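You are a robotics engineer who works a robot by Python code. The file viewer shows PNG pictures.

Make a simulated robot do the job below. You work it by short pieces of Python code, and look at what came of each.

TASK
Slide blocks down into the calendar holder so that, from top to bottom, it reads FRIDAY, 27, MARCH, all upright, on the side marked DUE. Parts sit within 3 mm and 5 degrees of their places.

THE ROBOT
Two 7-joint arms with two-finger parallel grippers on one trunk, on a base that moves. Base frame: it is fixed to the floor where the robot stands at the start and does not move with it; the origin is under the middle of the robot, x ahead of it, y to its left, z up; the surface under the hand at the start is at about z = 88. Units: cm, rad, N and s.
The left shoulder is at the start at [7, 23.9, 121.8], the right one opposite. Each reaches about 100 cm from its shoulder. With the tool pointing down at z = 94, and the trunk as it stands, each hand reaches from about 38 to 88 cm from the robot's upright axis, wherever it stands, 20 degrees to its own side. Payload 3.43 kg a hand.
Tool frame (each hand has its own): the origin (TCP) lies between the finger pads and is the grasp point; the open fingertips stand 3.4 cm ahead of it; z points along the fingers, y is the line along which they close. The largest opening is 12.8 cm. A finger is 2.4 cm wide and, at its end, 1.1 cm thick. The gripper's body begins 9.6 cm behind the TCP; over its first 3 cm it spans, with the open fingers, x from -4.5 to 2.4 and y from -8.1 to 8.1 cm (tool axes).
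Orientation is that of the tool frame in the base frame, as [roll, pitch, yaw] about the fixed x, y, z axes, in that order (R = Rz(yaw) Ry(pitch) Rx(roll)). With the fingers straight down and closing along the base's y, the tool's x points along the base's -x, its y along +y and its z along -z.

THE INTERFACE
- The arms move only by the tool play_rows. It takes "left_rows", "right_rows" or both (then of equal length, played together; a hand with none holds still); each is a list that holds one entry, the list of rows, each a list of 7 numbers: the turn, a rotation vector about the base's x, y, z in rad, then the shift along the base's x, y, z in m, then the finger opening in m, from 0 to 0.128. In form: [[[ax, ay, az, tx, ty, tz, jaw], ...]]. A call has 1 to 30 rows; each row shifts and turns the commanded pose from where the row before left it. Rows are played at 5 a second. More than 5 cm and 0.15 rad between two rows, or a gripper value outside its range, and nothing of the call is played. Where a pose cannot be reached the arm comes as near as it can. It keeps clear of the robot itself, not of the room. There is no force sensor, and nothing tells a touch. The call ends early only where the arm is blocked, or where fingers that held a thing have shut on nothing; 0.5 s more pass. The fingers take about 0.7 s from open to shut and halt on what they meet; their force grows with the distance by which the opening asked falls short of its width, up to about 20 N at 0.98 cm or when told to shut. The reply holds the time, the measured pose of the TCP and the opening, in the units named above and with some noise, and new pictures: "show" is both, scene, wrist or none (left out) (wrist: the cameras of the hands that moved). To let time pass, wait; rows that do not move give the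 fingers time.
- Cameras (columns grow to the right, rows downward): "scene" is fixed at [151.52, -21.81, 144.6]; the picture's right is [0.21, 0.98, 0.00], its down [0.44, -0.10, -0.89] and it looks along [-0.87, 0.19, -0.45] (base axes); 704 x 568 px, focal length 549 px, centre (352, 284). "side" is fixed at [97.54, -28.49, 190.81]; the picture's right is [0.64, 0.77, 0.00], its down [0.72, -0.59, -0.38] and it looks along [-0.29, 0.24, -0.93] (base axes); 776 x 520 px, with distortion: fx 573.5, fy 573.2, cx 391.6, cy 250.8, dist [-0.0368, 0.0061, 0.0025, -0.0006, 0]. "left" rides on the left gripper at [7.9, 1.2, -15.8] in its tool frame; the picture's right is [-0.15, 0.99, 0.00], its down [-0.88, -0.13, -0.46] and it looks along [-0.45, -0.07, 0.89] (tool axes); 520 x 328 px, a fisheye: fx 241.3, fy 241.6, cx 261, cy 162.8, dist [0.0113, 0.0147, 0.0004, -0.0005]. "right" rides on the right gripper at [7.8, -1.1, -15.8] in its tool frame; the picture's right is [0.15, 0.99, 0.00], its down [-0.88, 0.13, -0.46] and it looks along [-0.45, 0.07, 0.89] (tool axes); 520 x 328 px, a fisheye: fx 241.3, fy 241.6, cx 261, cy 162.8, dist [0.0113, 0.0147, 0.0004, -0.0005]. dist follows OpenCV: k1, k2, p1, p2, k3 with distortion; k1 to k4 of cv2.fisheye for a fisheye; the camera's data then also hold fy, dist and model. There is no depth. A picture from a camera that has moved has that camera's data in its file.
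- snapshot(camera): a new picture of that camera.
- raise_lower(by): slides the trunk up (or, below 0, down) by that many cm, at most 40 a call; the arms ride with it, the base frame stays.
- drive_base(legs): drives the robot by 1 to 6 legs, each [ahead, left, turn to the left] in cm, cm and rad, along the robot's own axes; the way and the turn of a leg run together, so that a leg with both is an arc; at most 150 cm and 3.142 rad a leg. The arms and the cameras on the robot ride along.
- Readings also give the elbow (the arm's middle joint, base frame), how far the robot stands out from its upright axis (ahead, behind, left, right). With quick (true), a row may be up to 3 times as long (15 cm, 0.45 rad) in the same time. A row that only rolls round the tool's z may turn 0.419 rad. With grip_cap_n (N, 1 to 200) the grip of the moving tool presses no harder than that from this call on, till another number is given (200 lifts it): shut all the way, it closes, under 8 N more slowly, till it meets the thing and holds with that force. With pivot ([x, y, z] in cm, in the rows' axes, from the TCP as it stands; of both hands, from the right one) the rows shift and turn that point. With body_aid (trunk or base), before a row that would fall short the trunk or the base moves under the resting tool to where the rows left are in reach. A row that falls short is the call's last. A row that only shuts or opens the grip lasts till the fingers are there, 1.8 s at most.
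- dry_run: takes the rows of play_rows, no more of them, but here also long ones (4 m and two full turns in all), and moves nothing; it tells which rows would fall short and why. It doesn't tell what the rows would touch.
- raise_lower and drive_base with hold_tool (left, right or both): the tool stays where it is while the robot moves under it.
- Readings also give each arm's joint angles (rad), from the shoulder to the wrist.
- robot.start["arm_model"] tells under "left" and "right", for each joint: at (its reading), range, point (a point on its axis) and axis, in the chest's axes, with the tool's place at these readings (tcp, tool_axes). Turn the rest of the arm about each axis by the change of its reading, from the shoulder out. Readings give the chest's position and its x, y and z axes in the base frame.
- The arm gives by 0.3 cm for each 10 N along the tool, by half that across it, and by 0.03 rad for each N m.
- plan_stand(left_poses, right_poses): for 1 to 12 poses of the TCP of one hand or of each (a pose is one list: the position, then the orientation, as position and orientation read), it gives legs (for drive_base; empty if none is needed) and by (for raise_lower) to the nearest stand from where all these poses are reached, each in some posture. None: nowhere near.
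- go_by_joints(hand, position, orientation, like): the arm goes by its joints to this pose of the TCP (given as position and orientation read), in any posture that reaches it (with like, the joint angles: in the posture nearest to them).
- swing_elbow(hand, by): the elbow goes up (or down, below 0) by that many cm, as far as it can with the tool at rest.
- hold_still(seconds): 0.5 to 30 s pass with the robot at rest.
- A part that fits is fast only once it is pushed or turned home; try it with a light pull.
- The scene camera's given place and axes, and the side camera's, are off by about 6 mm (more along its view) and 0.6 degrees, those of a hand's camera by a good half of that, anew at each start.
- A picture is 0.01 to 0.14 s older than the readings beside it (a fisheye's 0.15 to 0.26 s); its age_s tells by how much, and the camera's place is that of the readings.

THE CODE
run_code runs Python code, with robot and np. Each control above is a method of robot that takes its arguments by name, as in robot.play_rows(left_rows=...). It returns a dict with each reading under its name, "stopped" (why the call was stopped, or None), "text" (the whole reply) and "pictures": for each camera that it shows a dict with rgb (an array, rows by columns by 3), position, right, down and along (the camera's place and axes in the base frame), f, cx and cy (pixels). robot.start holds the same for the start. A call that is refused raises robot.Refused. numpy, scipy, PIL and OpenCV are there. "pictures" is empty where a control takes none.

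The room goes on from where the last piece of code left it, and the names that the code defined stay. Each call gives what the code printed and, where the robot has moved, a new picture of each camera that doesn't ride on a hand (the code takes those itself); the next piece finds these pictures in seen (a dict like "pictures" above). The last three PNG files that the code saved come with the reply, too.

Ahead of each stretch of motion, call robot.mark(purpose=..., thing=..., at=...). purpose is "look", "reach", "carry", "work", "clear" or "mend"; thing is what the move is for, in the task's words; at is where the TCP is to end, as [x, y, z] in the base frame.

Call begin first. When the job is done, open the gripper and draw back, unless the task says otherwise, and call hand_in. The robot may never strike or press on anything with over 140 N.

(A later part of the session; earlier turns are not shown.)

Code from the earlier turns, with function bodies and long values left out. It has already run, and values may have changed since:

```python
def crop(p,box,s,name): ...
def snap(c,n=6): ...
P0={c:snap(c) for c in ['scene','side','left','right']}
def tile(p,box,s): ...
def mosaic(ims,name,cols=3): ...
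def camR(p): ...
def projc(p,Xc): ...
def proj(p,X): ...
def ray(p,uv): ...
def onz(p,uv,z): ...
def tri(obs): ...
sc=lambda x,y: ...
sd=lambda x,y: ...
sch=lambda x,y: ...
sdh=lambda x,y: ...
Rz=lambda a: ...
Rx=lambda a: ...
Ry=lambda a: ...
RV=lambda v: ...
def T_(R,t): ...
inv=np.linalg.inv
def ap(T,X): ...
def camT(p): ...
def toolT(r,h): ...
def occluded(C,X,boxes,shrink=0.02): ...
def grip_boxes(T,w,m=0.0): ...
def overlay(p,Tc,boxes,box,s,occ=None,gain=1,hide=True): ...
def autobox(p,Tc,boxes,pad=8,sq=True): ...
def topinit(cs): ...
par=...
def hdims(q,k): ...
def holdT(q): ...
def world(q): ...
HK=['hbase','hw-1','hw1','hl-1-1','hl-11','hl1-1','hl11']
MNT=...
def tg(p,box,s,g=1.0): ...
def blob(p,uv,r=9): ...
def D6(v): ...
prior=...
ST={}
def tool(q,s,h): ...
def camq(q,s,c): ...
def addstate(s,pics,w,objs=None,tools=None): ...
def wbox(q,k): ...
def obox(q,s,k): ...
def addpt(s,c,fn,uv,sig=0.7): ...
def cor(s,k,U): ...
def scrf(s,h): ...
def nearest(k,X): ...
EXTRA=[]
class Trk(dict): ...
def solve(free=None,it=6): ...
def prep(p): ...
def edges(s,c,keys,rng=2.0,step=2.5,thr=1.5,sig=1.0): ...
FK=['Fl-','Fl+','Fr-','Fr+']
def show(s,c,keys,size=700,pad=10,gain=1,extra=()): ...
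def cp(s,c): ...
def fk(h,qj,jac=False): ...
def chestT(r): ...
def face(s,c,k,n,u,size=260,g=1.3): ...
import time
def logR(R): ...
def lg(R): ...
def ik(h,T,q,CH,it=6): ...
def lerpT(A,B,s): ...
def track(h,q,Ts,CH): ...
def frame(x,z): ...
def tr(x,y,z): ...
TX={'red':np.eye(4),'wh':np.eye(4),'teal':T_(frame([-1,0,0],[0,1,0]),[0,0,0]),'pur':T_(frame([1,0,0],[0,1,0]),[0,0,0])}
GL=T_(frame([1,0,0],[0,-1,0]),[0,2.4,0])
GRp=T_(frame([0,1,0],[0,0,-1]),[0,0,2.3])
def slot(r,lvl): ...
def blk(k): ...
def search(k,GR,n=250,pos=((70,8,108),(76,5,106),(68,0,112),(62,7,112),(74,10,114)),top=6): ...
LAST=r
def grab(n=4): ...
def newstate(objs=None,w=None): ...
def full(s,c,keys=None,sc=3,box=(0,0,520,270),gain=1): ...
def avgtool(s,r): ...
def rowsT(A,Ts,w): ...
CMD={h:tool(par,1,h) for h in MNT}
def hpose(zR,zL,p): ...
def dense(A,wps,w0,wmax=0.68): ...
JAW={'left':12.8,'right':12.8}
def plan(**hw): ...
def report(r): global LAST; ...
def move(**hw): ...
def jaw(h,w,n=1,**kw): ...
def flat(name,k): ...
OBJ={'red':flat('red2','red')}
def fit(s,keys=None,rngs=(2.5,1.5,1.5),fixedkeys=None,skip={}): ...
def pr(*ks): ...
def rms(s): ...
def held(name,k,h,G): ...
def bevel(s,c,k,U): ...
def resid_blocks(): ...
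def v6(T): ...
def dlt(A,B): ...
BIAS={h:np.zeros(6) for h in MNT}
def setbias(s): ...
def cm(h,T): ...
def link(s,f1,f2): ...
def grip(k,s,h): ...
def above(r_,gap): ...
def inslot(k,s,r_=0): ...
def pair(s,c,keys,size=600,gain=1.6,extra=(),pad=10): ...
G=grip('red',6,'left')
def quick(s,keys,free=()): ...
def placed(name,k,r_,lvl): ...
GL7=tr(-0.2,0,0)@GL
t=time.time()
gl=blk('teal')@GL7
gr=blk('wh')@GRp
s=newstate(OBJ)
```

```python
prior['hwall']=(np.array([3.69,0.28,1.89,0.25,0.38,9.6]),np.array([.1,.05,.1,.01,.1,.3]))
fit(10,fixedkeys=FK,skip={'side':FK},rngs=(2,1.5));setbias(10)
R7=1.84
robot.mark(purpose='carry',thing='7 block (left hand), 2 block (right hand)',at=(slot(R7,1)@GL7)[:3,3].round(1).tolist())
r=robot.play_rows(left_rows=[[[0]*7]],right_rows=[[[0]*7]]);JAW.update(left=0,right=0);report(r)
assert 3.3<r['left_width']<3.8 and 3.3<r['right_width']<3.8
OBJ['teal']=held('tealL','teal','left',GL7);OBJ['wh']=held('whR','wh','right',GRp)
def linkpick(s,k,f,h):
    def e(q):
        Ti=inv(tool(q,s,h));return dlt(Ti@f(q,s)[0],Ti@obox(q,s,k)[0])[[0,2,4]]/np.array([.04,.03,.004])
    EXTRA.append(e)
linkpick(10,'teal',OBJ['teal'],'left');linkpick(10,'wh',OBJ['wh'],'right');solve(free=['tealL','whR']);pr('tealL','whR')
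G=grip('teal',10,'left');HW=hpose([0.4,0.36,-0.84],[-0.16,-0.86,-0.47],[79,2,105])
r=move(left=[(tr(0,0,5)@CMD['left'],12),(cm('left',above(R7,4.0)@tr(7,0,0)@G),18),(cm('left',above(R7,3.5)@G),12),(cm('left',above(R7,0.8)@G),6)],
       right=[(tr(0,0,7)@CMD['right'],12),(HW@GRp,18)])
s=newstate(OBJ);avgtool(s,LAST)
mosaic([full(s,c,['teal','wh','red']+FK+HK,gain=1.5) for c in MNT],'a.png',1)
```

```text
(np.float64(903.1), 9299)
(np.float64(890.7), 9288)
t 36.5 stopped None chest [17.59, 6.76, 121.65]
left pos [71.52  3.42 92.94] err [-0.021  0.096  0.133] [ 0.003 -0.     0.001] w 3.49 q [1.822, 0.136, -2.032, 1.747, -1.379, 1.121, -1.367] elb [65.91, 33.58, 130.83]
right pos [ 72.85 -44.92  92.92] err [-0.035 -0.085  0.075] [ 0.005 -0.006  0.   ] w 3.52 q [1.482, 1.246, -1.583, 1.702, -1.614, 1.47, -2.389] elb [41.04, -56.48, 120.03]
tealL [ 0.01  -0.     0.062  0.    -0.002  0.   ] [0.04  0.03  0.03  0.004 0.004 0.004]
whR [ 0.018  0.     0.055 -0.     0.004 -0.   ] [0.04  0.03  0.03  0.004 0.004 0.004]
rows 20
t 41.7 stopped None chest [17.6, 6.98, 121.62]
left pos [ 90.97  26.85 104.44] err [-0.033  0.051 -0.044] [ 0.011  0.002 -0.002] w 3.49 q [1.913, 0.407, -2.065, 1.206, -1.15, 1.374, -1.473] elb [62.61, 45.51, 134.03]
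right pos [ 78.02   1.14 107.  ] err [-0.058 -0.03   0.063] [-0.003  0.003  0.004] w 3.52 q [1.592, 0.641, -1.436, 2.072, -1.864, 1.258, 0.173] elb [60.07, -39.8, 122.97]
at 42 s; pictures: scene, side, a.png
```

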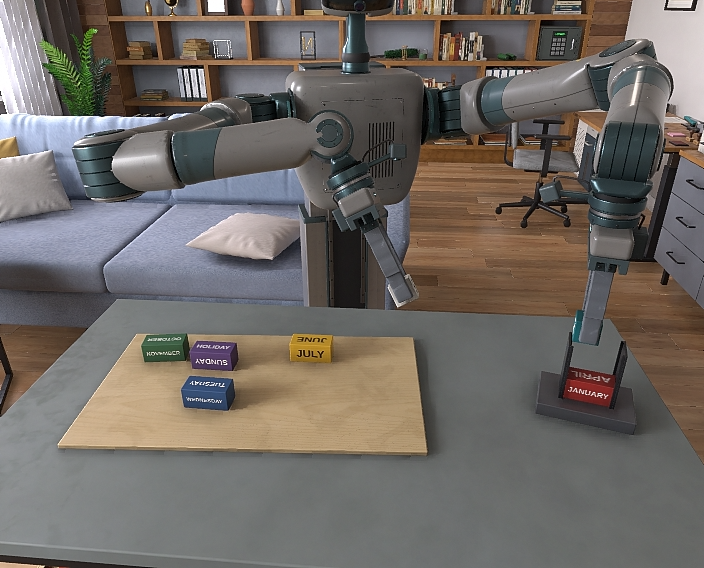

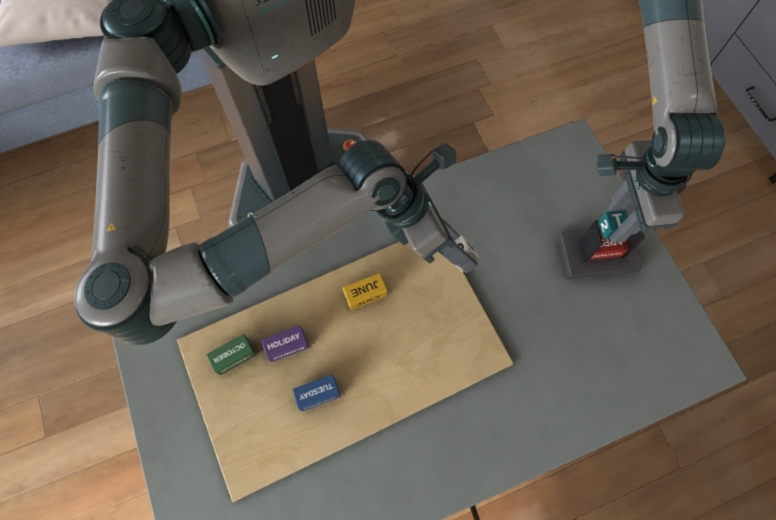

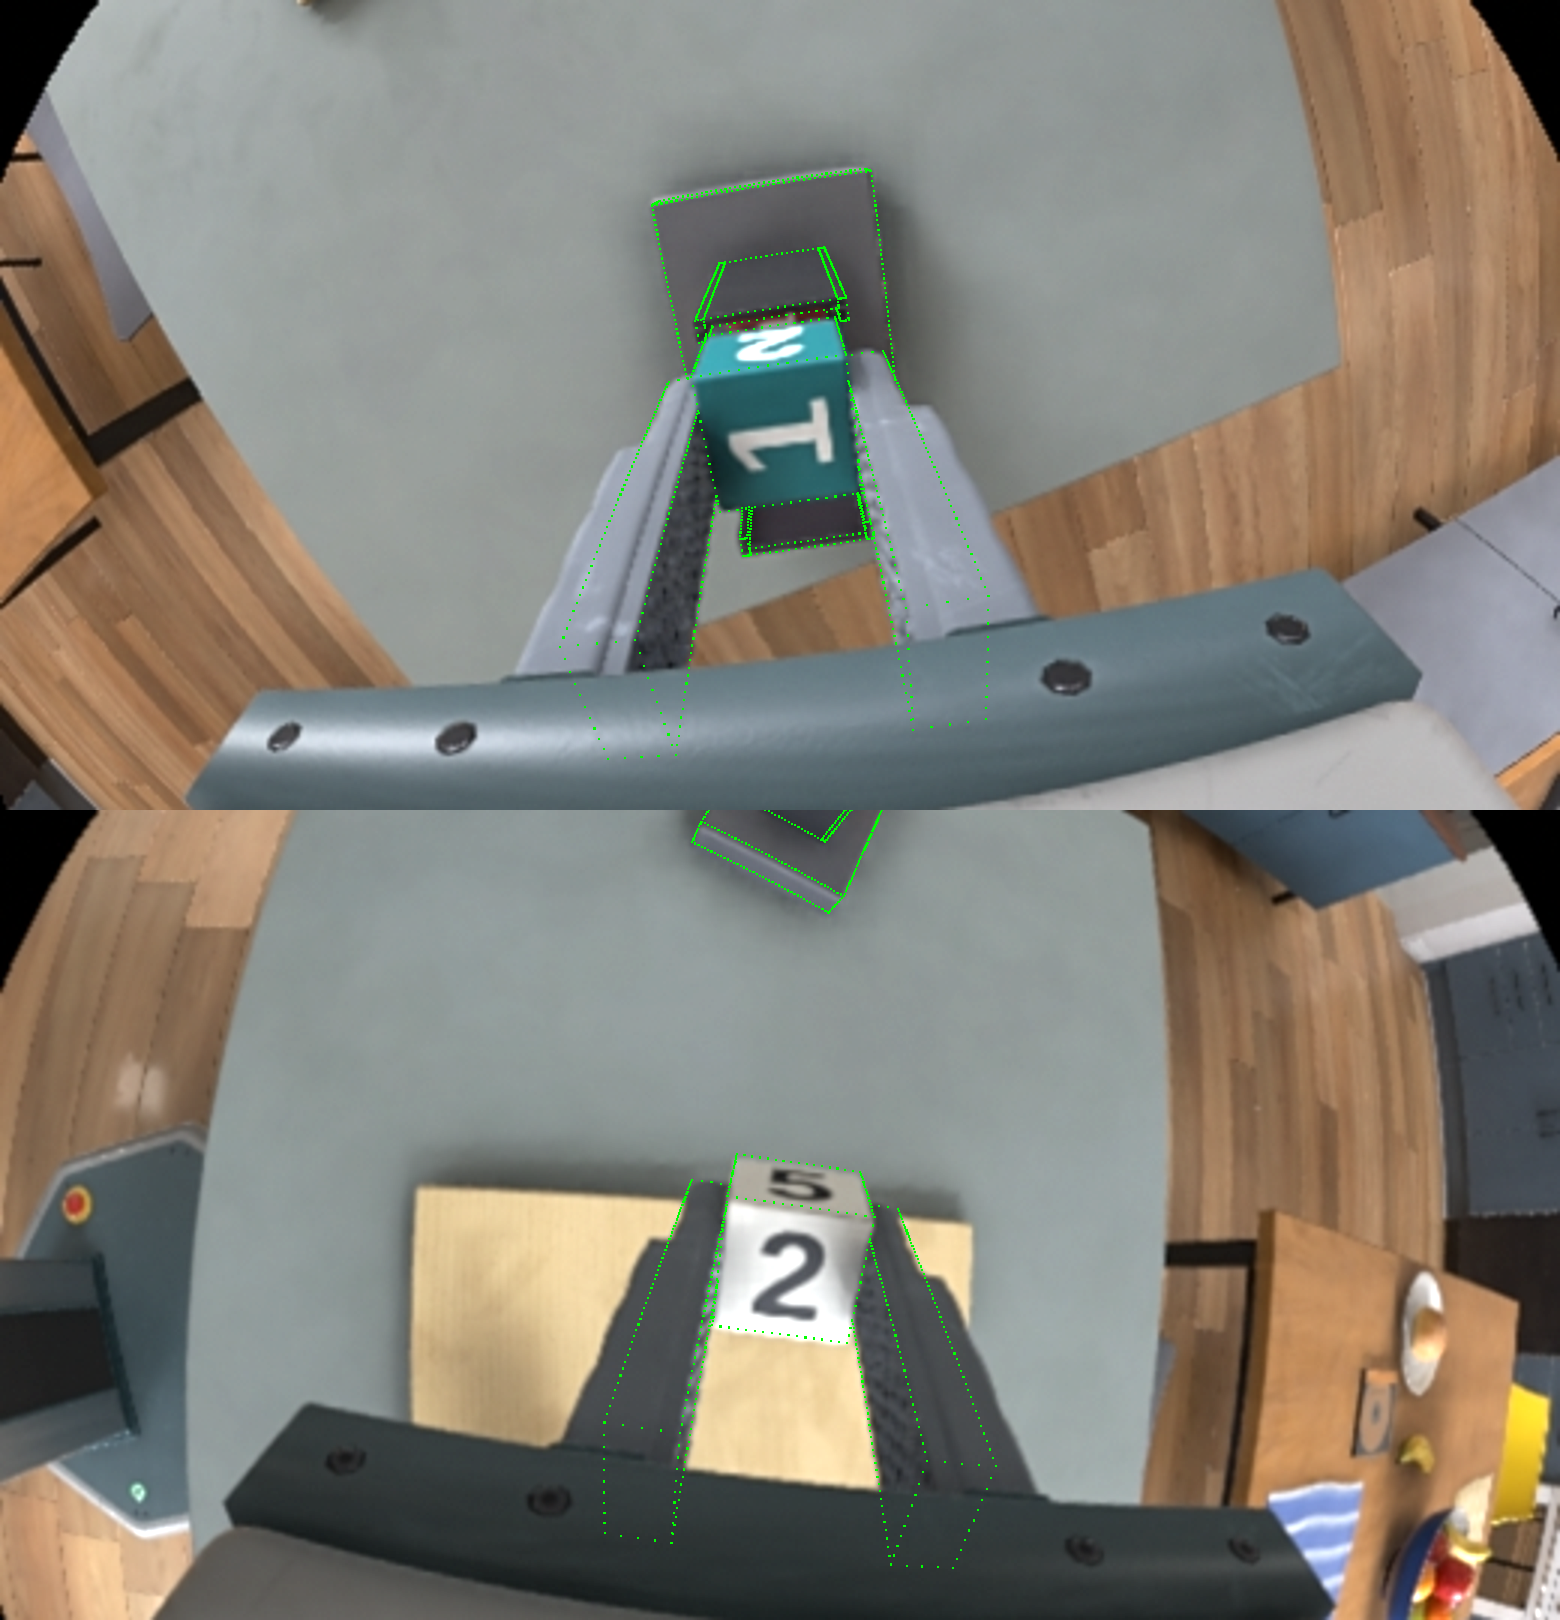

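```python
fit(11,keys=['wh','board','teal']+HK+FK,fixedkeys=FK+['teal','wh']+HK,rngs=(2,1.5));rms(11)
pr('dim','hold','hwall','tealL','whR','t_11_left');setbias(11);print(BIAS)
print('r,u,n',inslot('teal',11,R7))
for s_ in(6,7,8):print(inslot('red',s_))
mosaic(pair(11,'left',['teal'],extra=HK,pad=14,gain=2,size=700)+pair(11,'scene',['teal'],extra=HK,size=700),'a.png',2)
```

```text
(np.float64(1002.0), 9981)
(np.float64(991.8), 9975)
left teal 58 0.74 | left hbase 21 0.18 | left hw-1 5 1.2 | left hw1 13 0.12 | left hl-1-1 9 0.17 | left Fl- 13 0.29 | left Fl+ 13 0.38 | right wh 48 0.31 | right board 19 0.18 | right hbase 33 0.17 | right Fr- 17 0.56 | right Fr+ 14 0.2 | scene Fl- 21 0.11 | scene Fr+ 27 0.8 | scene teal 17 0.21 | scene wh 16 0.48 | scene hbase 71 0.28 | scene hw-1 7 0.41 | scene hl-1-1 37 0.12 | scene hl-11 5 0.25 | scene hl1-1 33 0.05 | scene hl11 12 0.05 | side Fl- 11 0.21 | side Fl+ 4 0.22 | side Fr+ 7 0.17 | side teal 18 0.51 | side wh 16 0.39 | side hbase 56 0.44 | side hw-1 6 0.29 | side hl-1-1 8 0.26 | side hl-11 10 0.09 | side hl1-1 12 0.15 | 
dim [3.581 7.195 3.58 ] [0.01  0.016 0.012]
hold [91.865 28.238  0.992 90.073] [0.028 0.029 0.002 0.041]
hwall [3.708 0.257 1.912 0.243 0.398 9.557] [0.016 0.016 0.014 0.01  0.018 0.039]
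tealL [-0.019 -0.002  0.048  0.     0.     0.   ] [0.02  0.02  0.049 0.004 0.004 0.004]
whR [-0.047  0.002 -0.004  0.     0.006 -0.001] [0.022 0.022 0.047 0.004 0.004 0.004]
t_11_left [ 0.026  0.029 -0.036 -0.    -0.     0.   ] [0.033 0.035 0.053 0.001 0.001 0.001]
{'left': array([-0.001,  0.022,  0.079,  0.009,  0.002, -0.001]), 'right': array([-0.035, -0.044,  0.076,  0.   ,  0.002,  0.004])}
r,u,n [-0.012  0.692 -0.035 -0.008 -0.002 -0.004]
[-0.054  1.061 -0.033  0.004  0.     0.008]
[ 0.018 -1.236 -0.039  0.002  0.     0.   ]
[ 0.    -9.419 -0.037  0.003 -0.001  0.001]
at 42 s; pictures: a.png
```

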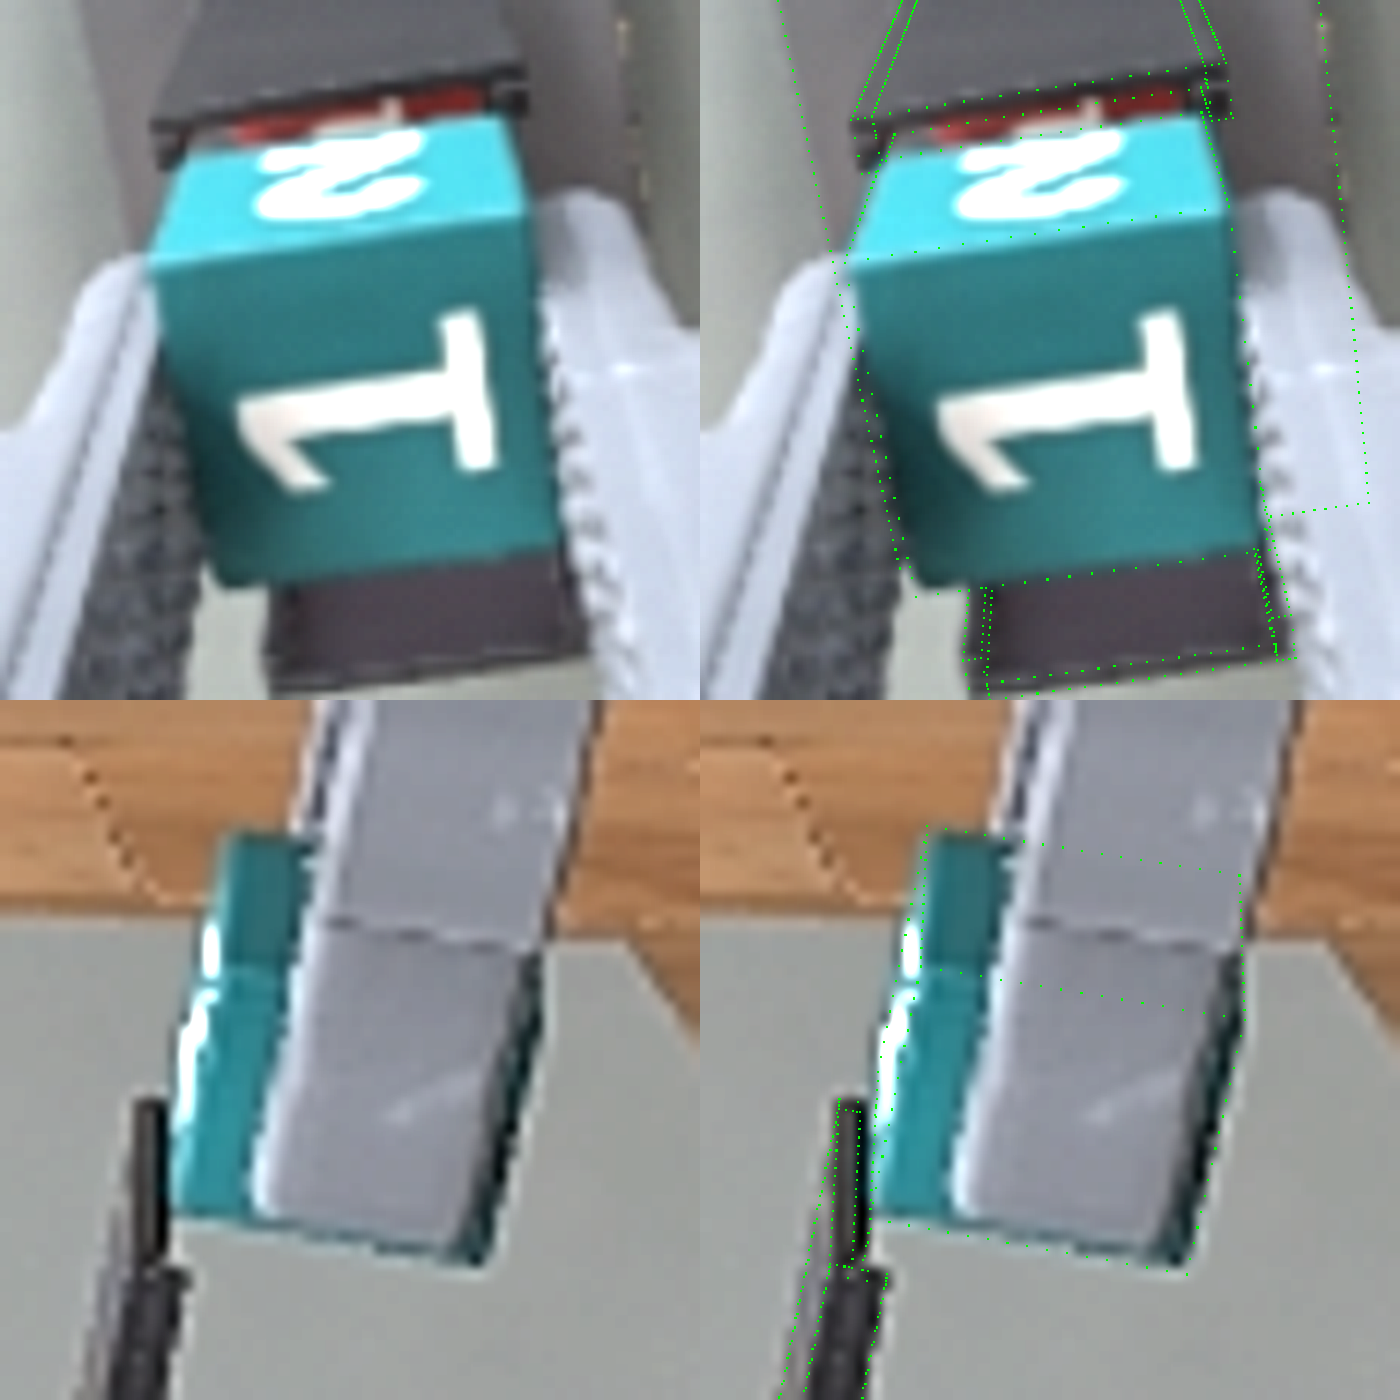

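```python
G=grip('teal',11,'left');BIAS['left'][3:]*=0.6
r=move(left=[(cm('left',above(1.80,0.4)@tr(0,0,-0.03)@G),2.5),(cm('left',above(1.80,-1.2)@tr(0,0,-0.03)@G),2.5)])
s=newstate(OBJ);avgtool(s,LAST);quick(s,['teal'])
print('r,u,n',inslot('teal',s,0));rms(s)
mosaic(pair(s,'left',['teal'],extra=HK,pad=14,gain=2,size=600)+pair(s,'scene',['teal'],extra=HK,size=600),'a.png',2)
```

```text
rows 7
t 43.4 stopped None chest [17.6, 6.98, 121.62]
left pos [ 91.04  26.91 102.72] err [0.036 0.066 0.129] [ 0.001  0.001 -0.002] w 3.49 q [1.888, 0.419, -2.065, 1.227, -1.168, 1.339, -1.464] elb [62.67, 45.92, 133.07]
right pos [ 78.04   1.13 106.98] err [-0.038 -0.04   0.043] [-0.003  0.003  0.004] w 3.52 q [1.59, 0.641, -1.436, 2.072, -1.864, 1.258, 0.171] elb [60.07, -39.8, 122.97]
r,u,n [ 1.832 -1.202 -0.001  0.003 -0.002  0.004]
scene teal 12 0.17 | scene hbase 71 0.28 | scene hw-1 7 0.28 | scene hl-1-1 37 0.12 | scene hl1-1 33 0.05 | scene hl11 12 0.05 | scene Fl- 21 0.13 | side teal 9 0.45 | side hbase 57 0.44 | side hw-1 9 0.21 | side hl-1-1 8 0.24 | side hl-11 9 0.17 | side hl1-1 12 0.17 | side Fl- 11 0.1 | left teal 43 0.75 | left hbase 24 0.13 | left hw-1 18 0.18 | left hw1 15 0.1 | left hl-1-1 9 0.11 | left hl-11 5 0.32 | left hl1-1 6 0.11 | left Fl- 13 0.31 | left Fl+ 14 0.48 | right hbase 32 0.12 | right board 19 0.13 |
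at 43 s; pictures: scene, side, a.png
```

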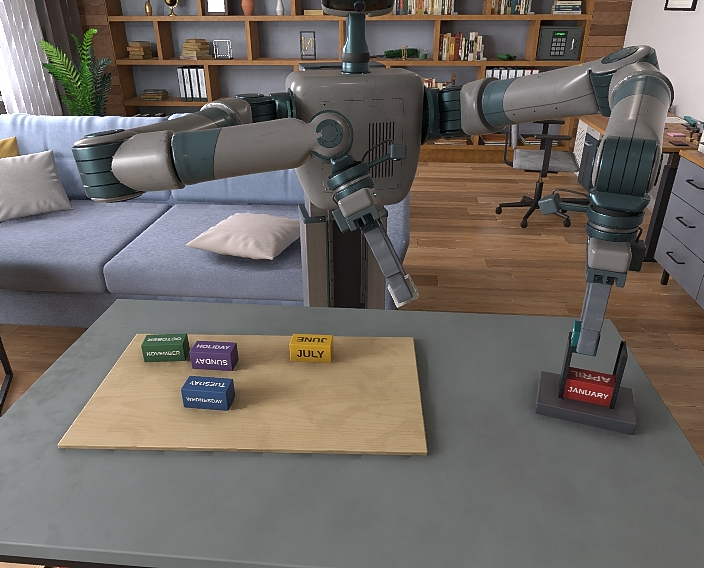

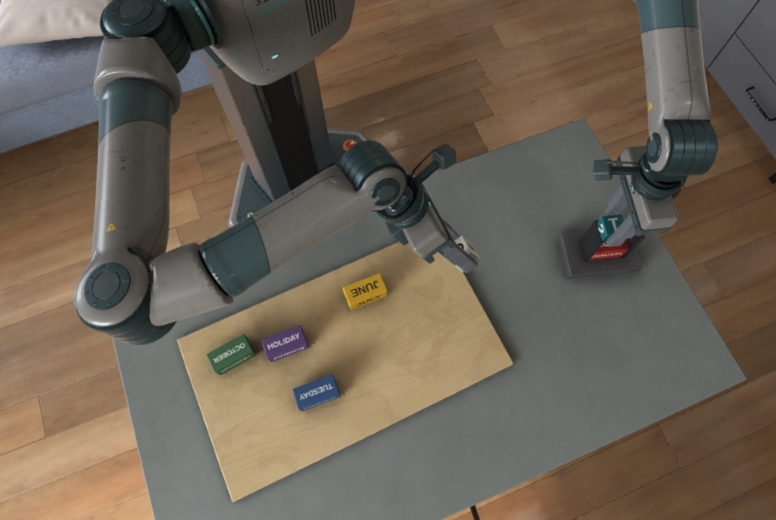

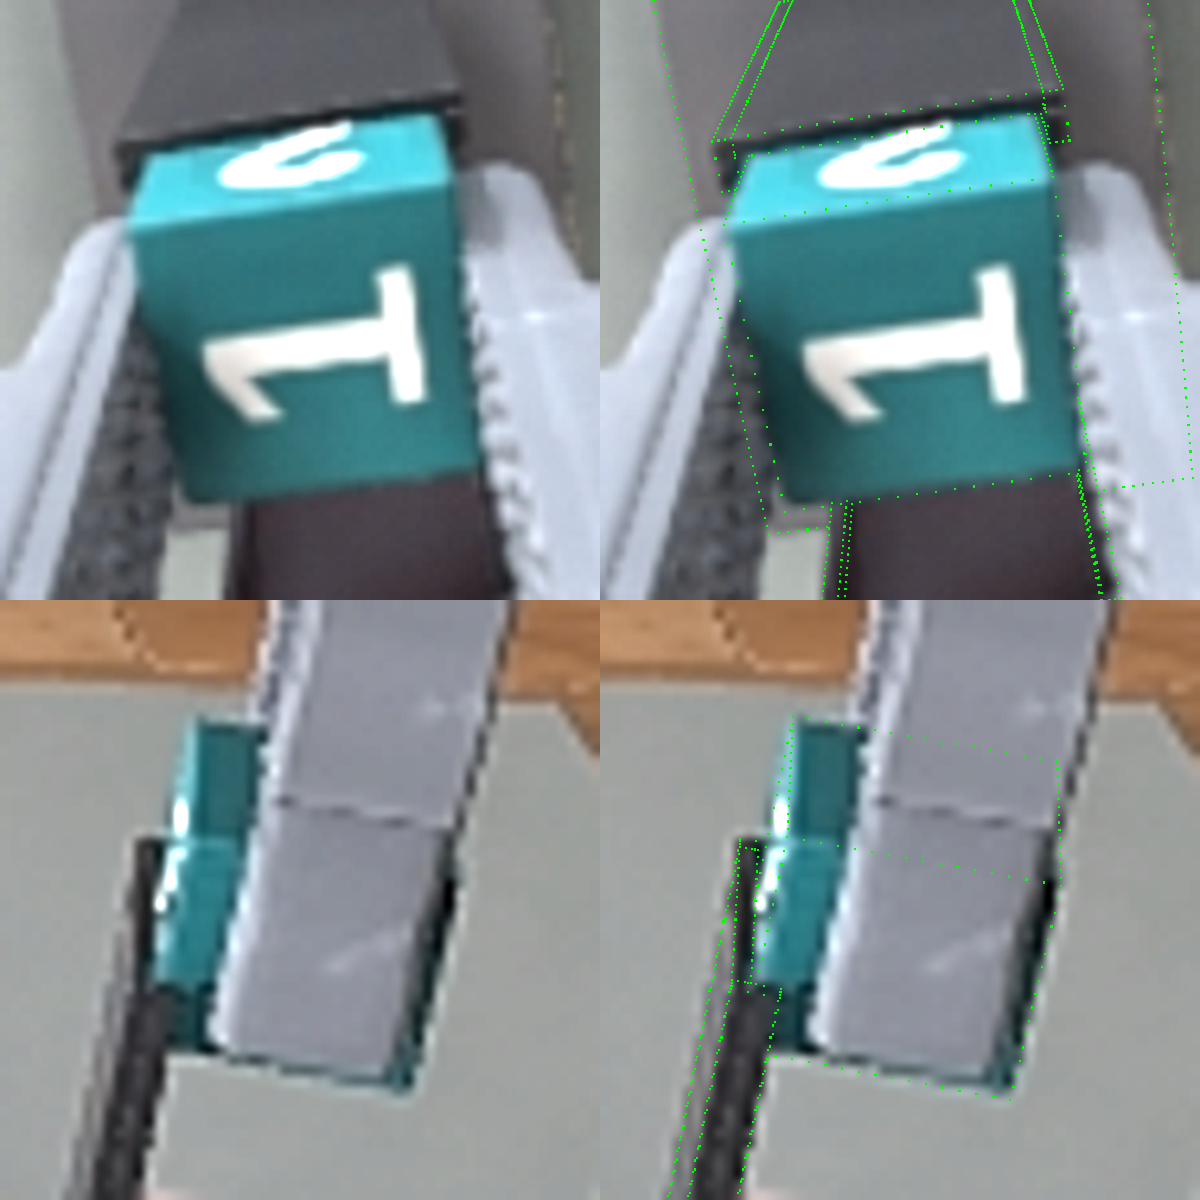

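```python
setbias(12)
r=move(left=[(cm('left',slot(1.86,1)@tr(0,1.0,-0.01)@G),5),(cm('left',slot(1.88,1)@tr(0,0.08,-0.01)@G),2.5)])
s=newstate(OBJ);avgtool(s,LAST);quick(s,['teal'])
print('r,u,n',v6(inv(slot(0,1))@obox(par,s,'teal')[0]@TX['teal']));rms(s)
mosaic(pair(s,'left',['teal'],extra=HK+['red'],pad=24,gain=2,size=600)+pair(s,'scene',['teal','red'],extra=HK,size=600),'a.png',2)
```

```text
rows 9
t 45.3 stopped None chest [17.62, 7.02, 121.62]
left pos [90.96 26.76 98.03] err [-0.026 -0.027  0.132] [-0.004 -0.004 -0.003] w 3.49 q [1.827, 0.421, -2.075, 1.239, -1.211, 1.276, -1.442] elb [63.44, 45.97, 130.49]
right pos [ 78.05   1.16 106.97] err [-0.028 -0.01   0.033] [-0.003  0.003  0.004] w 3.52 q [1.59, 0.641, -1.436, 2.072, -1.864, 1.258, 0.173] elb [60.07, -39.8, 122.97]
r,u,n [ 1.885  0.272 -0.03   0.007 -0.001  0.001]
scene teal 6 0.27 | scene hbase 72 0.3 | scene hw-1 4 0.57 | scene hl-1-1 30 0.11 | scene hl-11 7 0.14 | scene hl1-1 33 0.07 | scene hl11 12 0.06 | scene Fl- 23 0.35 | side hbase 59 0.46 | side hw-1 10 0.64 | side hl-1-1 9 0.07 | side hl-11 9 0.1 | side hl1-1 6 0.14 | side Fl- 10 0.11 | left teal 17 0.38 | left hbase 25 0.42 | left hw-1 24 0.31 | left hl-1-1 16 0.08 | left hl-11 7 0.28 | left hl1-1 16 0.14 | left Fl- 13 0.32 | left Fl+ 14 0.37 | right hbase 32 0.12 | right board 19 0.12 |
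at 45 s; pictures: scene, side, a.png
```

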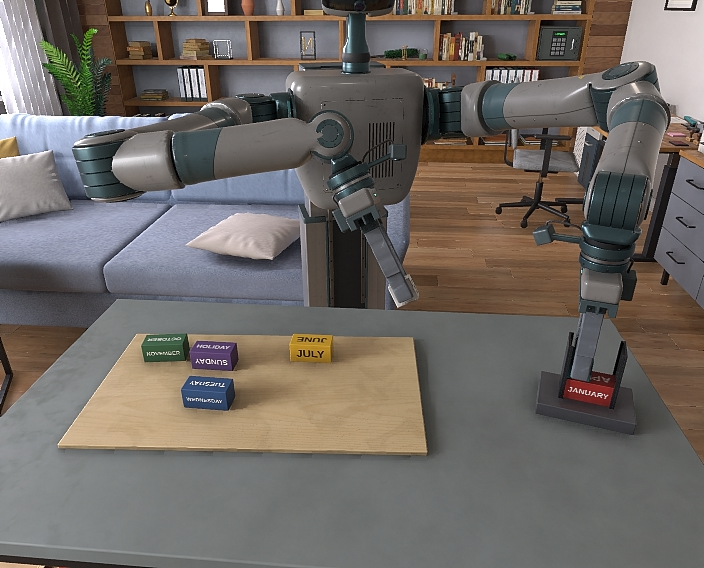

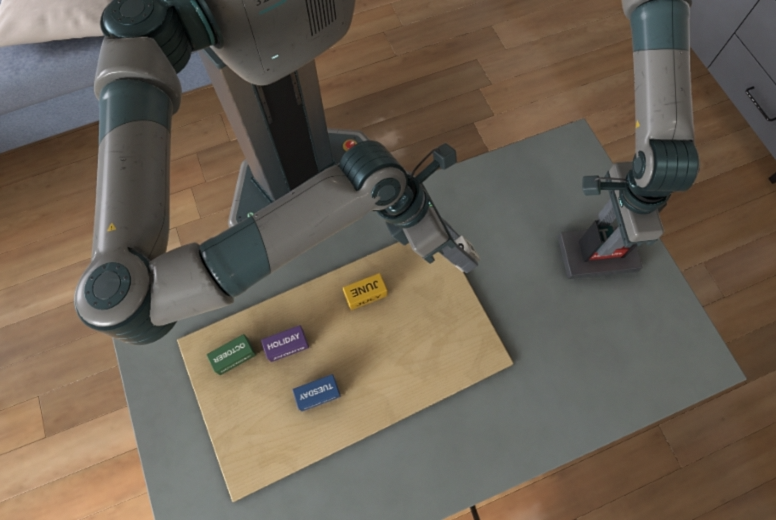

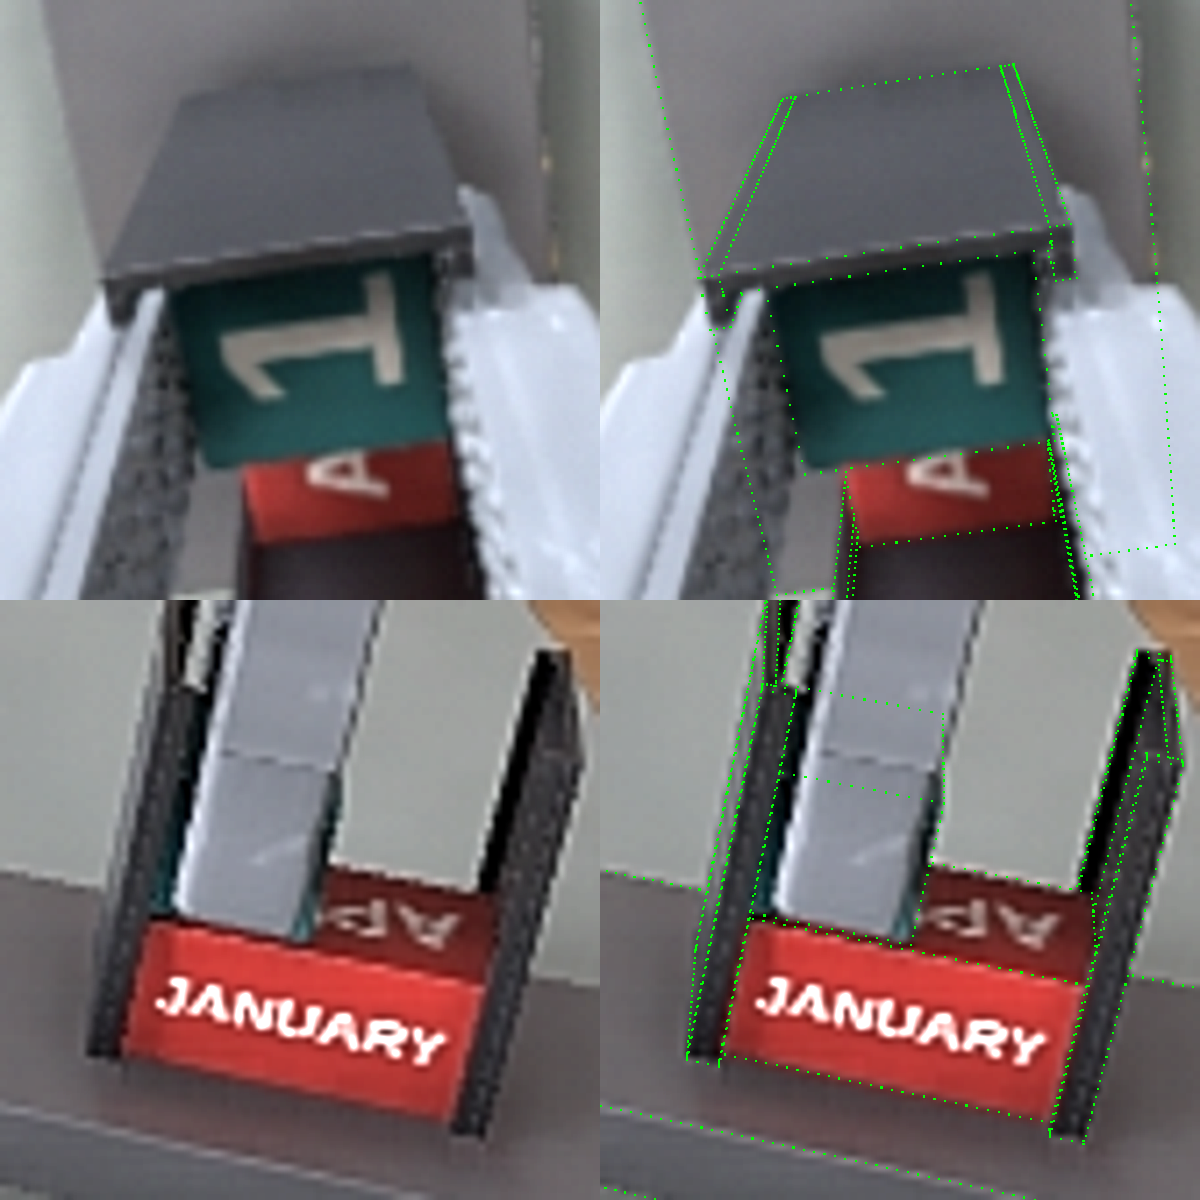

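```python
robot.mark(purpose='clear',thing='7 block',at=CMD['left'][:3,3].round(1).tolist())
r=jaw('left',6.0);OBJ['teal']=placed('tealP','teal',1.88,1)
GL2=tr(0.12,0,0)@GL;BIAS['left']=np.array([-0.03,-0.02,0.08,0.002,0,-0.001])
g=obox(par,11,'wh')[0]@GL2
robot.mark(purpose='reach',thing='2 block',at=g[:3,3].round(1).tolist())
r=move(left=[(tr(0,0,9)@CMD['left'],12),(cm('left',g@tr(0,0,-7)),18),(cm('left',g@tr(0,0,-5)),8)])
s=newstate(OBJ);avgtool(s,LAST)
mosaic([full(s,c,['teal','wh','red']+FK+HK,gain=1.3) for c in MNT],'a.png',1)
```

```text
t 45.9 stopped None chest [17.59, 6.97, 121.62]
left pos [91.05 26.77 98.03] err [ 0.064 -0.017  0.132] [-0.004 -0.004 -0.003] w 5.97 q [1.826, 0.419, -2.075, 1.237, -1.21, 1.278, -1.442] elb [63.28, 45.65, 130.13]
right pos [ 78.03   1.1  106.99] err [-0.048 -0.07   0.053] [-0.003  0.003  0.004] w 3.52 q [1.59, 0.641, -1.436, 2.072, -1.864, 1.258, 0.171] elb [60.07, -39.8, 122.97]
rows 23
t 50.9 stopped None chest [17.57, 7.01, 121.64]
left pos [ 80.27   8.32 108.48] err [-0.032 -0.034  0.061] [ 0.002  0.005 -0.007] w 5.97 q [1.749, 0.602, -1.922, 1.545, -0.274, 0.834, -0.222] elb [60.83, 52.63, 127.44]
right pos [ 78.03   1.16 106.98] err [-0.048 -0.01   0.043] [-0.003  0.003  0.004] w 3.52 q [1.59, 0.641, -1.438, 2.07, -1.864, 1.258, 0.171] elb [60.07, -39.8, 122.97]
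at 51 s; pictures: scene, side, a.png
```

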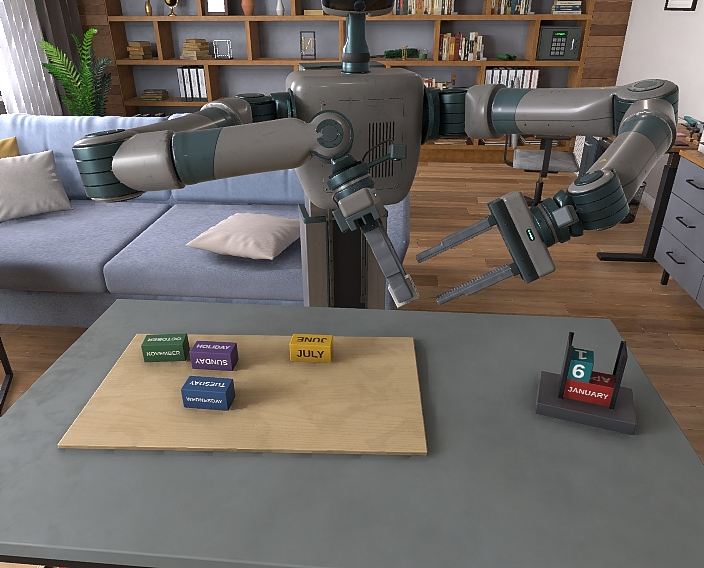

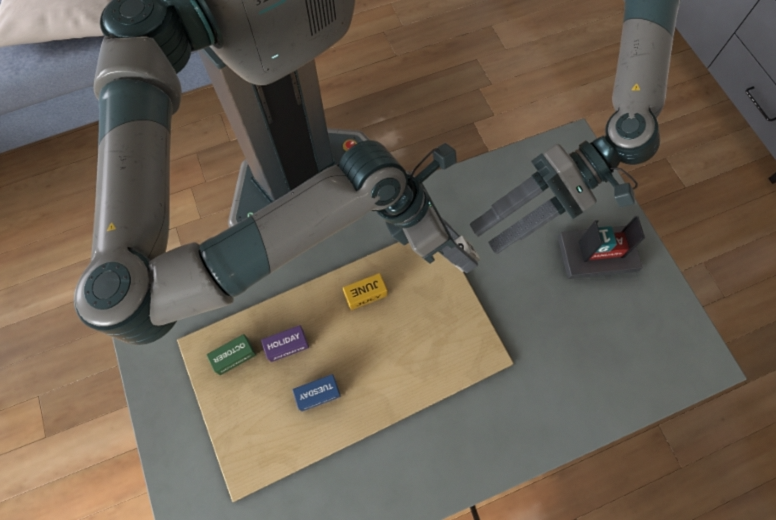

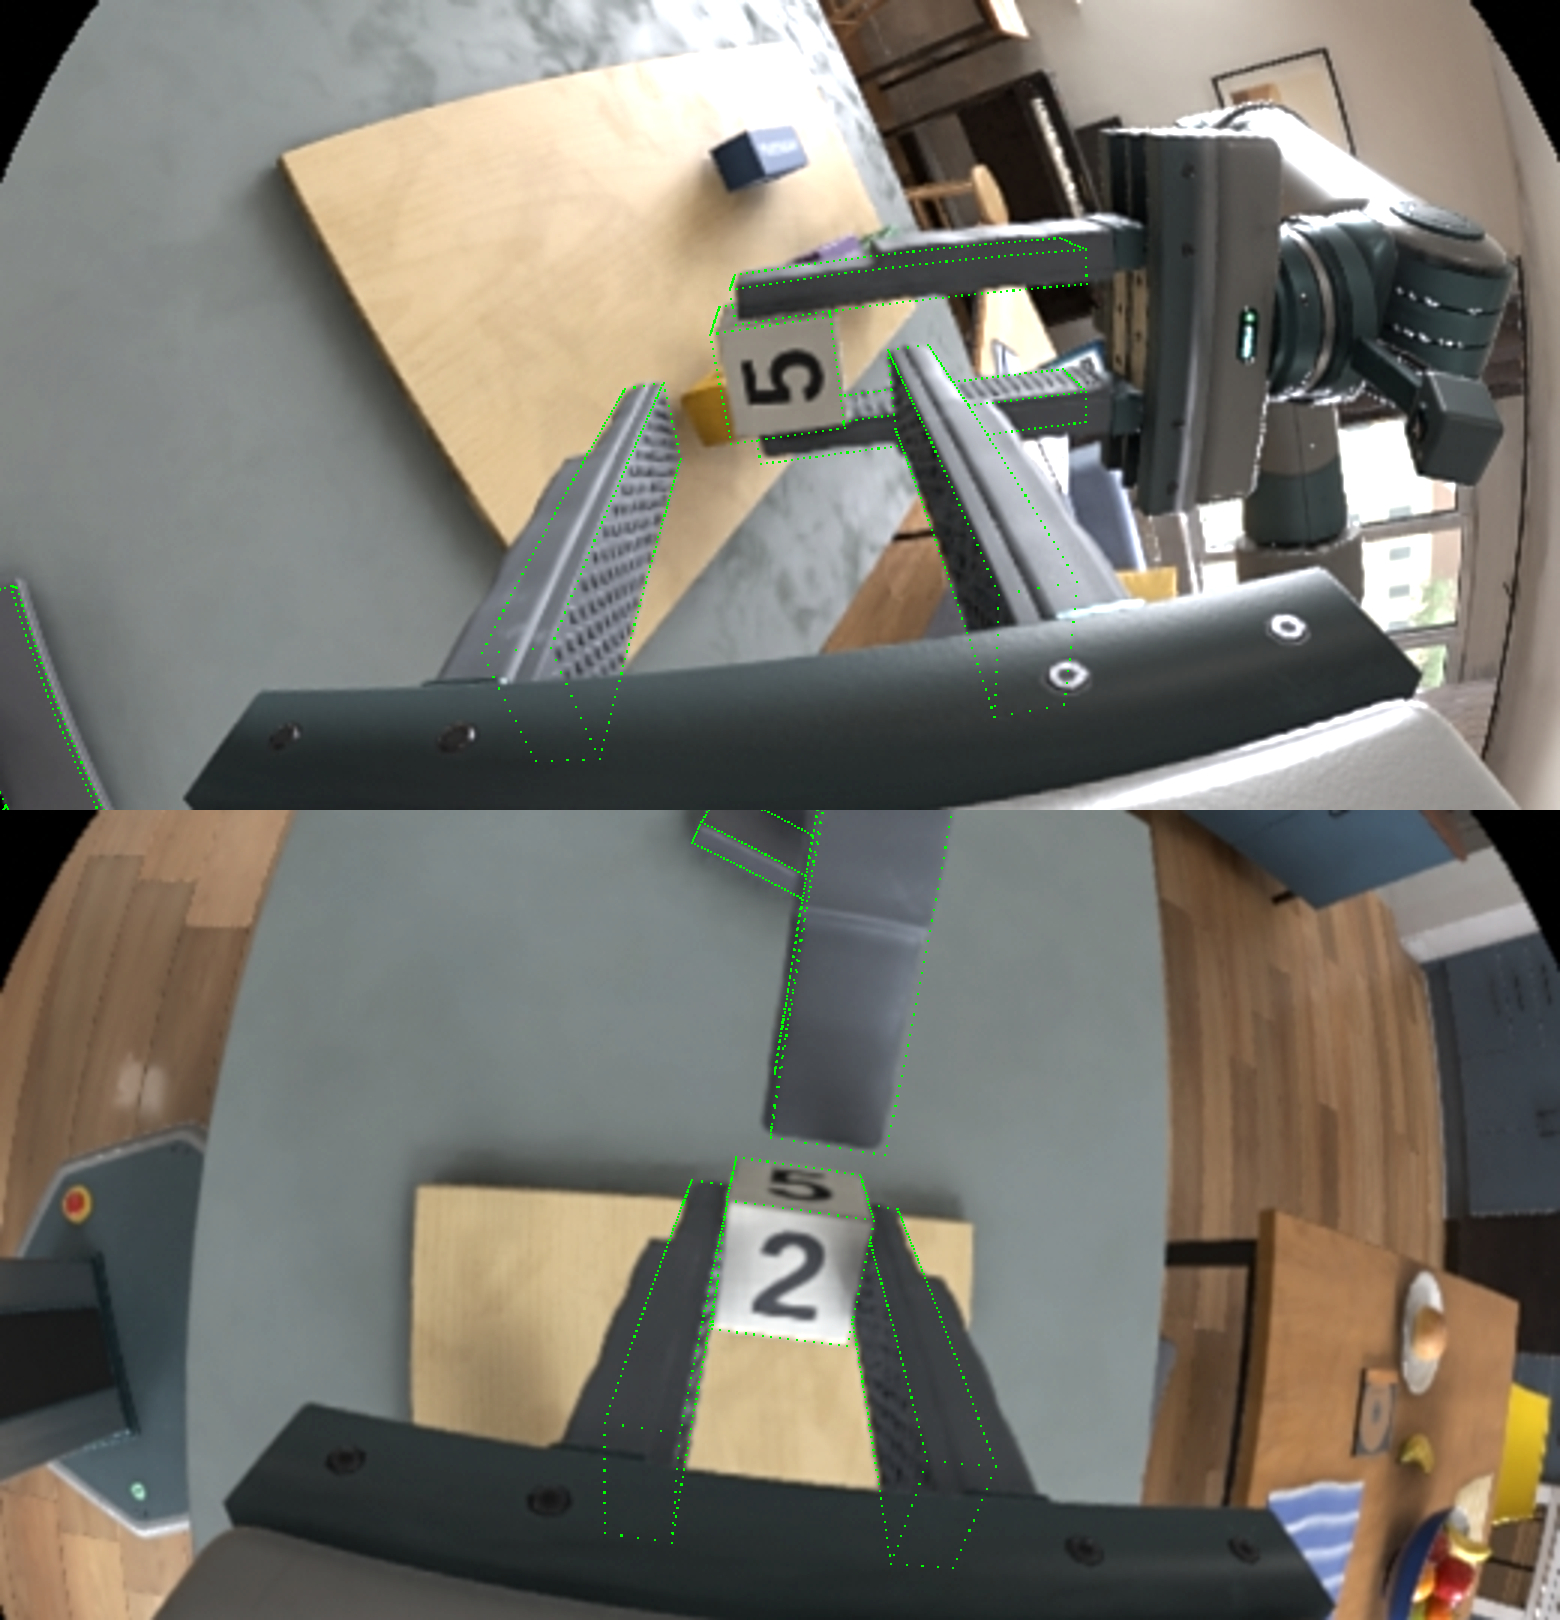

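```python
fit(14,fixedkeys=FK+['teal','wh','red'],skip={'right':HK},rngs=(3,2,1.5));rms(14)
pr('tealP','redP','whR','t_14_left','t_14_right');setbias(14);print(BIAS)
g=obox(par,14,'wh')[0]@GL2;print(v6(inv(g)@tool(par,14,'left')))
mosaic(pair(14,'left',['wh'],extra=FK,pad=30,gain=1.5,size=600)+pair(14,'right',['wh'],extra=FK,pad=50,gain=1.3,size=600),'a.png',2)
```

```text
(np.float64(1201.2), 11631)
(np.float64(1175.8), 11621)
(np.float64(1157.7), 11605)
left wh 44 0.28 | left grn 4 0.26 | left blu 31 0.34 | left yel 19 0.32 | left board 60 0.1 | left Fl- 26 0.21 | left Fl+ 23 0.47 | left Fr- 11 0.59 | left Fr+ 25 0.31 | right wh 51 0.5 | right board 19 0.17 | right Fl+ 5 0.19 | right Fr- 17 0.52 | right Fr+ 14 0.15 | scene Fl- 23 0.21 | scene Fl+ 25 0.14 | scene Fr+ 27 0.53 | scene teal 27 0.2 | scene wh 15 0.67 | scene red 38 0.28 | side Fl- 28 0.1 | side Fl+ 25 0.05 | side Fr+ 7 0.22 | side teal 19 0.34 | side wh 13 0.26 | side red 13 0.3 | 
tealP [ 0.     0.066 -0.066  0.003 -0.003  0.003] [0.052 0.075 0.078 0.016 0.024 0.018]
redP [ 0.035  0.08  -0.042  0.015  0.001  0.001] [0.051 0.051 0.06  0.011 0.017 0.014]
whR [-0.053  0.001 -0.034 -0.     0.008 -0.001] [0.018 0.017 0.041 0.004 0.004 0.004]
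t_14_left [-0.048 -0.103 -0.028  0.001  0.001 -0.001] [0.031 0.034 0.055 0.001 0.001 0.001]
t_14_right [-0.014  0.022  0.002  0.     0.     0.   ] [0.034 0.034 0.039 0.001 0.001 0.001]
{'left': array([-0.029,  0.05 , -0.028,  0.002,  0.005, -0.005]), 'right': array([-0.025, -0.068, -0.011, -0.001,  0.003,  0.004])}
[-0.041 -0.075 -5.08  -0.002 -0.005 -0.002]
at 51 s; pictures: a.png
```

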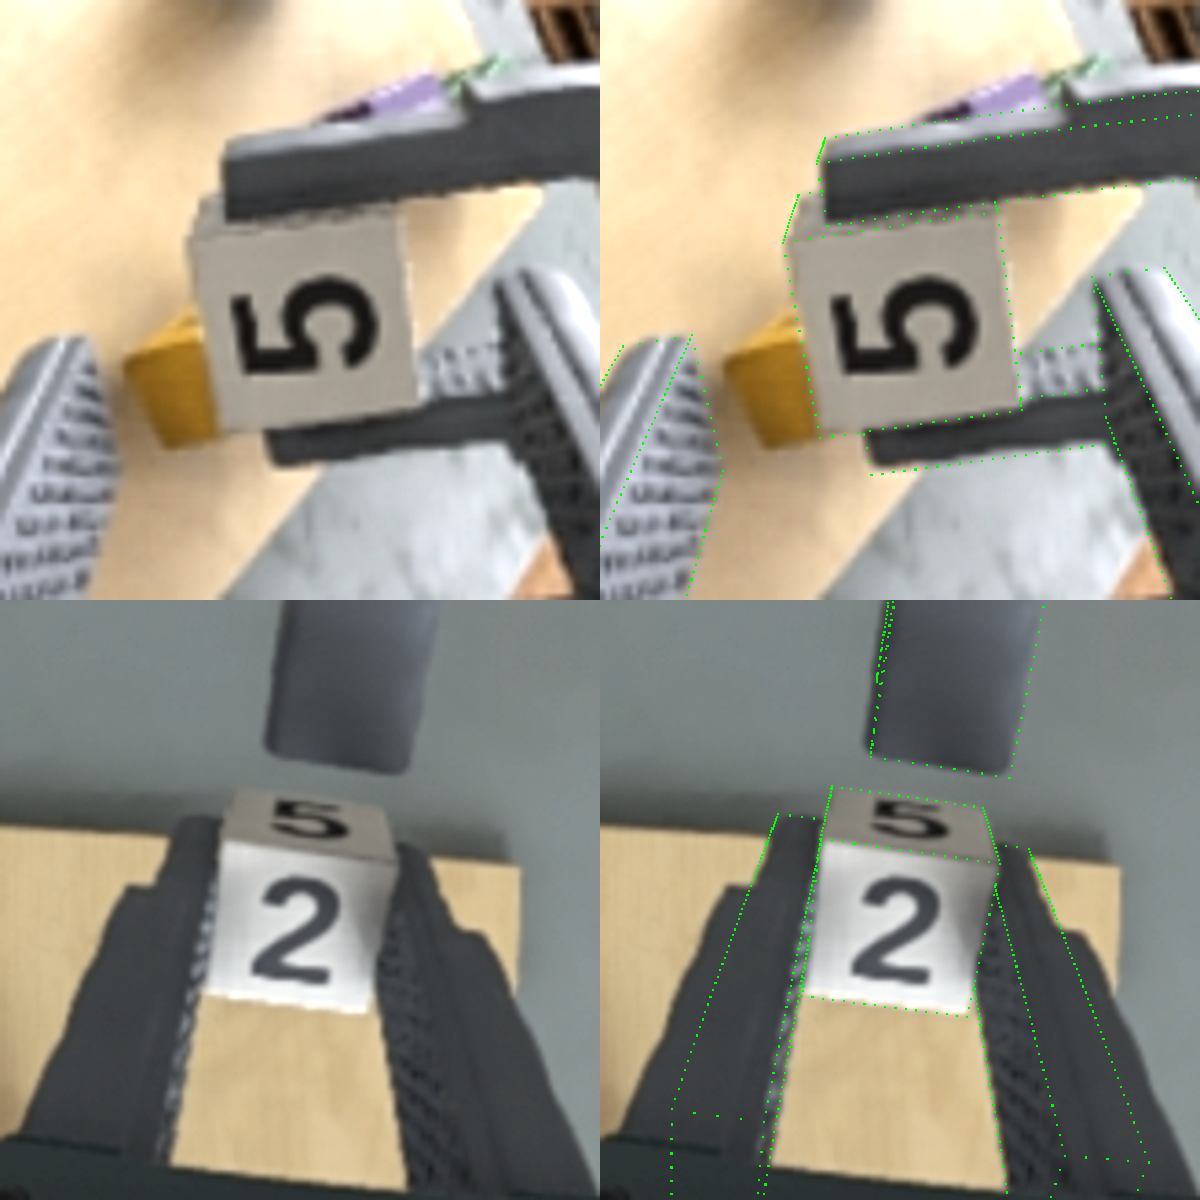

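```python
r=move(left=[(cm('left',g@tr(0.04,0,-3.5)),5),(cm('left',g@tr(0.04,0,0)),5)])
assert not r['stopped'] and np.abs(dlt(toolT(r,'left'),CMD['left'])[:3]).max()<0.35
r=jaw('left',0)
s=newstate(OBJ);avgtool(s,LAST)
OBJ['wh']=held('whL','wh','left',GL2);link(s,ST[s]['objs']['wh'],OBJ['wh'])
fit(s,fixedkeys=FK+['teal','red'],skip={'right':HK},rngs=(2,1.5));pr('whL','whR');setbias(s);print(s,BIAS)
mosaic(pair(s,'left',['wh'],extra=FK,pad=30,gain=1.5,size=600)+pair(s,'right',['wh'],extra=FK,pad=30,gain=1.3,size=600),'a.png',2)
```

```text
rows 9
t 52.8 stopped None chest [17.58, 6.98, 121.64]
left pos [ 79.59   4.   106.29] err [0.078 0.133 0.122] [0.003 0.001 0.001] w 5.97 q [1.714, 0.538, -1.918, 1.573, -0.293, 0.726, -0.206] elb [62.37, 50.29, 126.13]
right pos [ 78.03   1.13 106.98] err [-0.048 -0.04   0.043] [-0.003  0.003  0.004] w 3.52 q [1.59, 0.641, -1.438, 2.07, -1.864, 1.258, 0.171] elb [60.07, -39.8, 122.97]
t 53.7 stopped None chest [17.57, 6.98, 121.64]
left pos [ 79.5    3.91 106.33] err [-0.012  0.043  0.162] [0.003 0.003 0.001] w 3.51 q [1.712, 0.534, -1.918, 1.569, -0.295, 0.726, -0.206] elb [62.33, 50.36, 126.07]
right pos [ 78.04   1.12 107.  ] err [-0.038 -0.05   0.063] [-0.003  0.003  0.002] w 3.52 q [1.59, 0.641, -1.436, 2.07, -1.862, 1.258, 0.171] elb [60.07, -39.8, 122.97]
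(np.float64(1222.1), 12080)
(np.float64(1215.9), 12089)
whL [-0.088  0.004  0.065 -0.    -0.007  0.   ] [0.031 0.026 0.059 0.004 0.006 0.003]
whR [-0.045 -0.006 -0.041  0.     0.008  0.   ] [0.016 0.015 0.038 0.003 0.003 0.004]
15 {'left': array([ 0.009,  0.051,  0.038,  0.002,  0.004, -0.   ]), 'right': array([-0.024, -0.121,  0.007, -0.   ,  0.003,  0.003])}
at 54 s; pictures: scene, side, a.png
```

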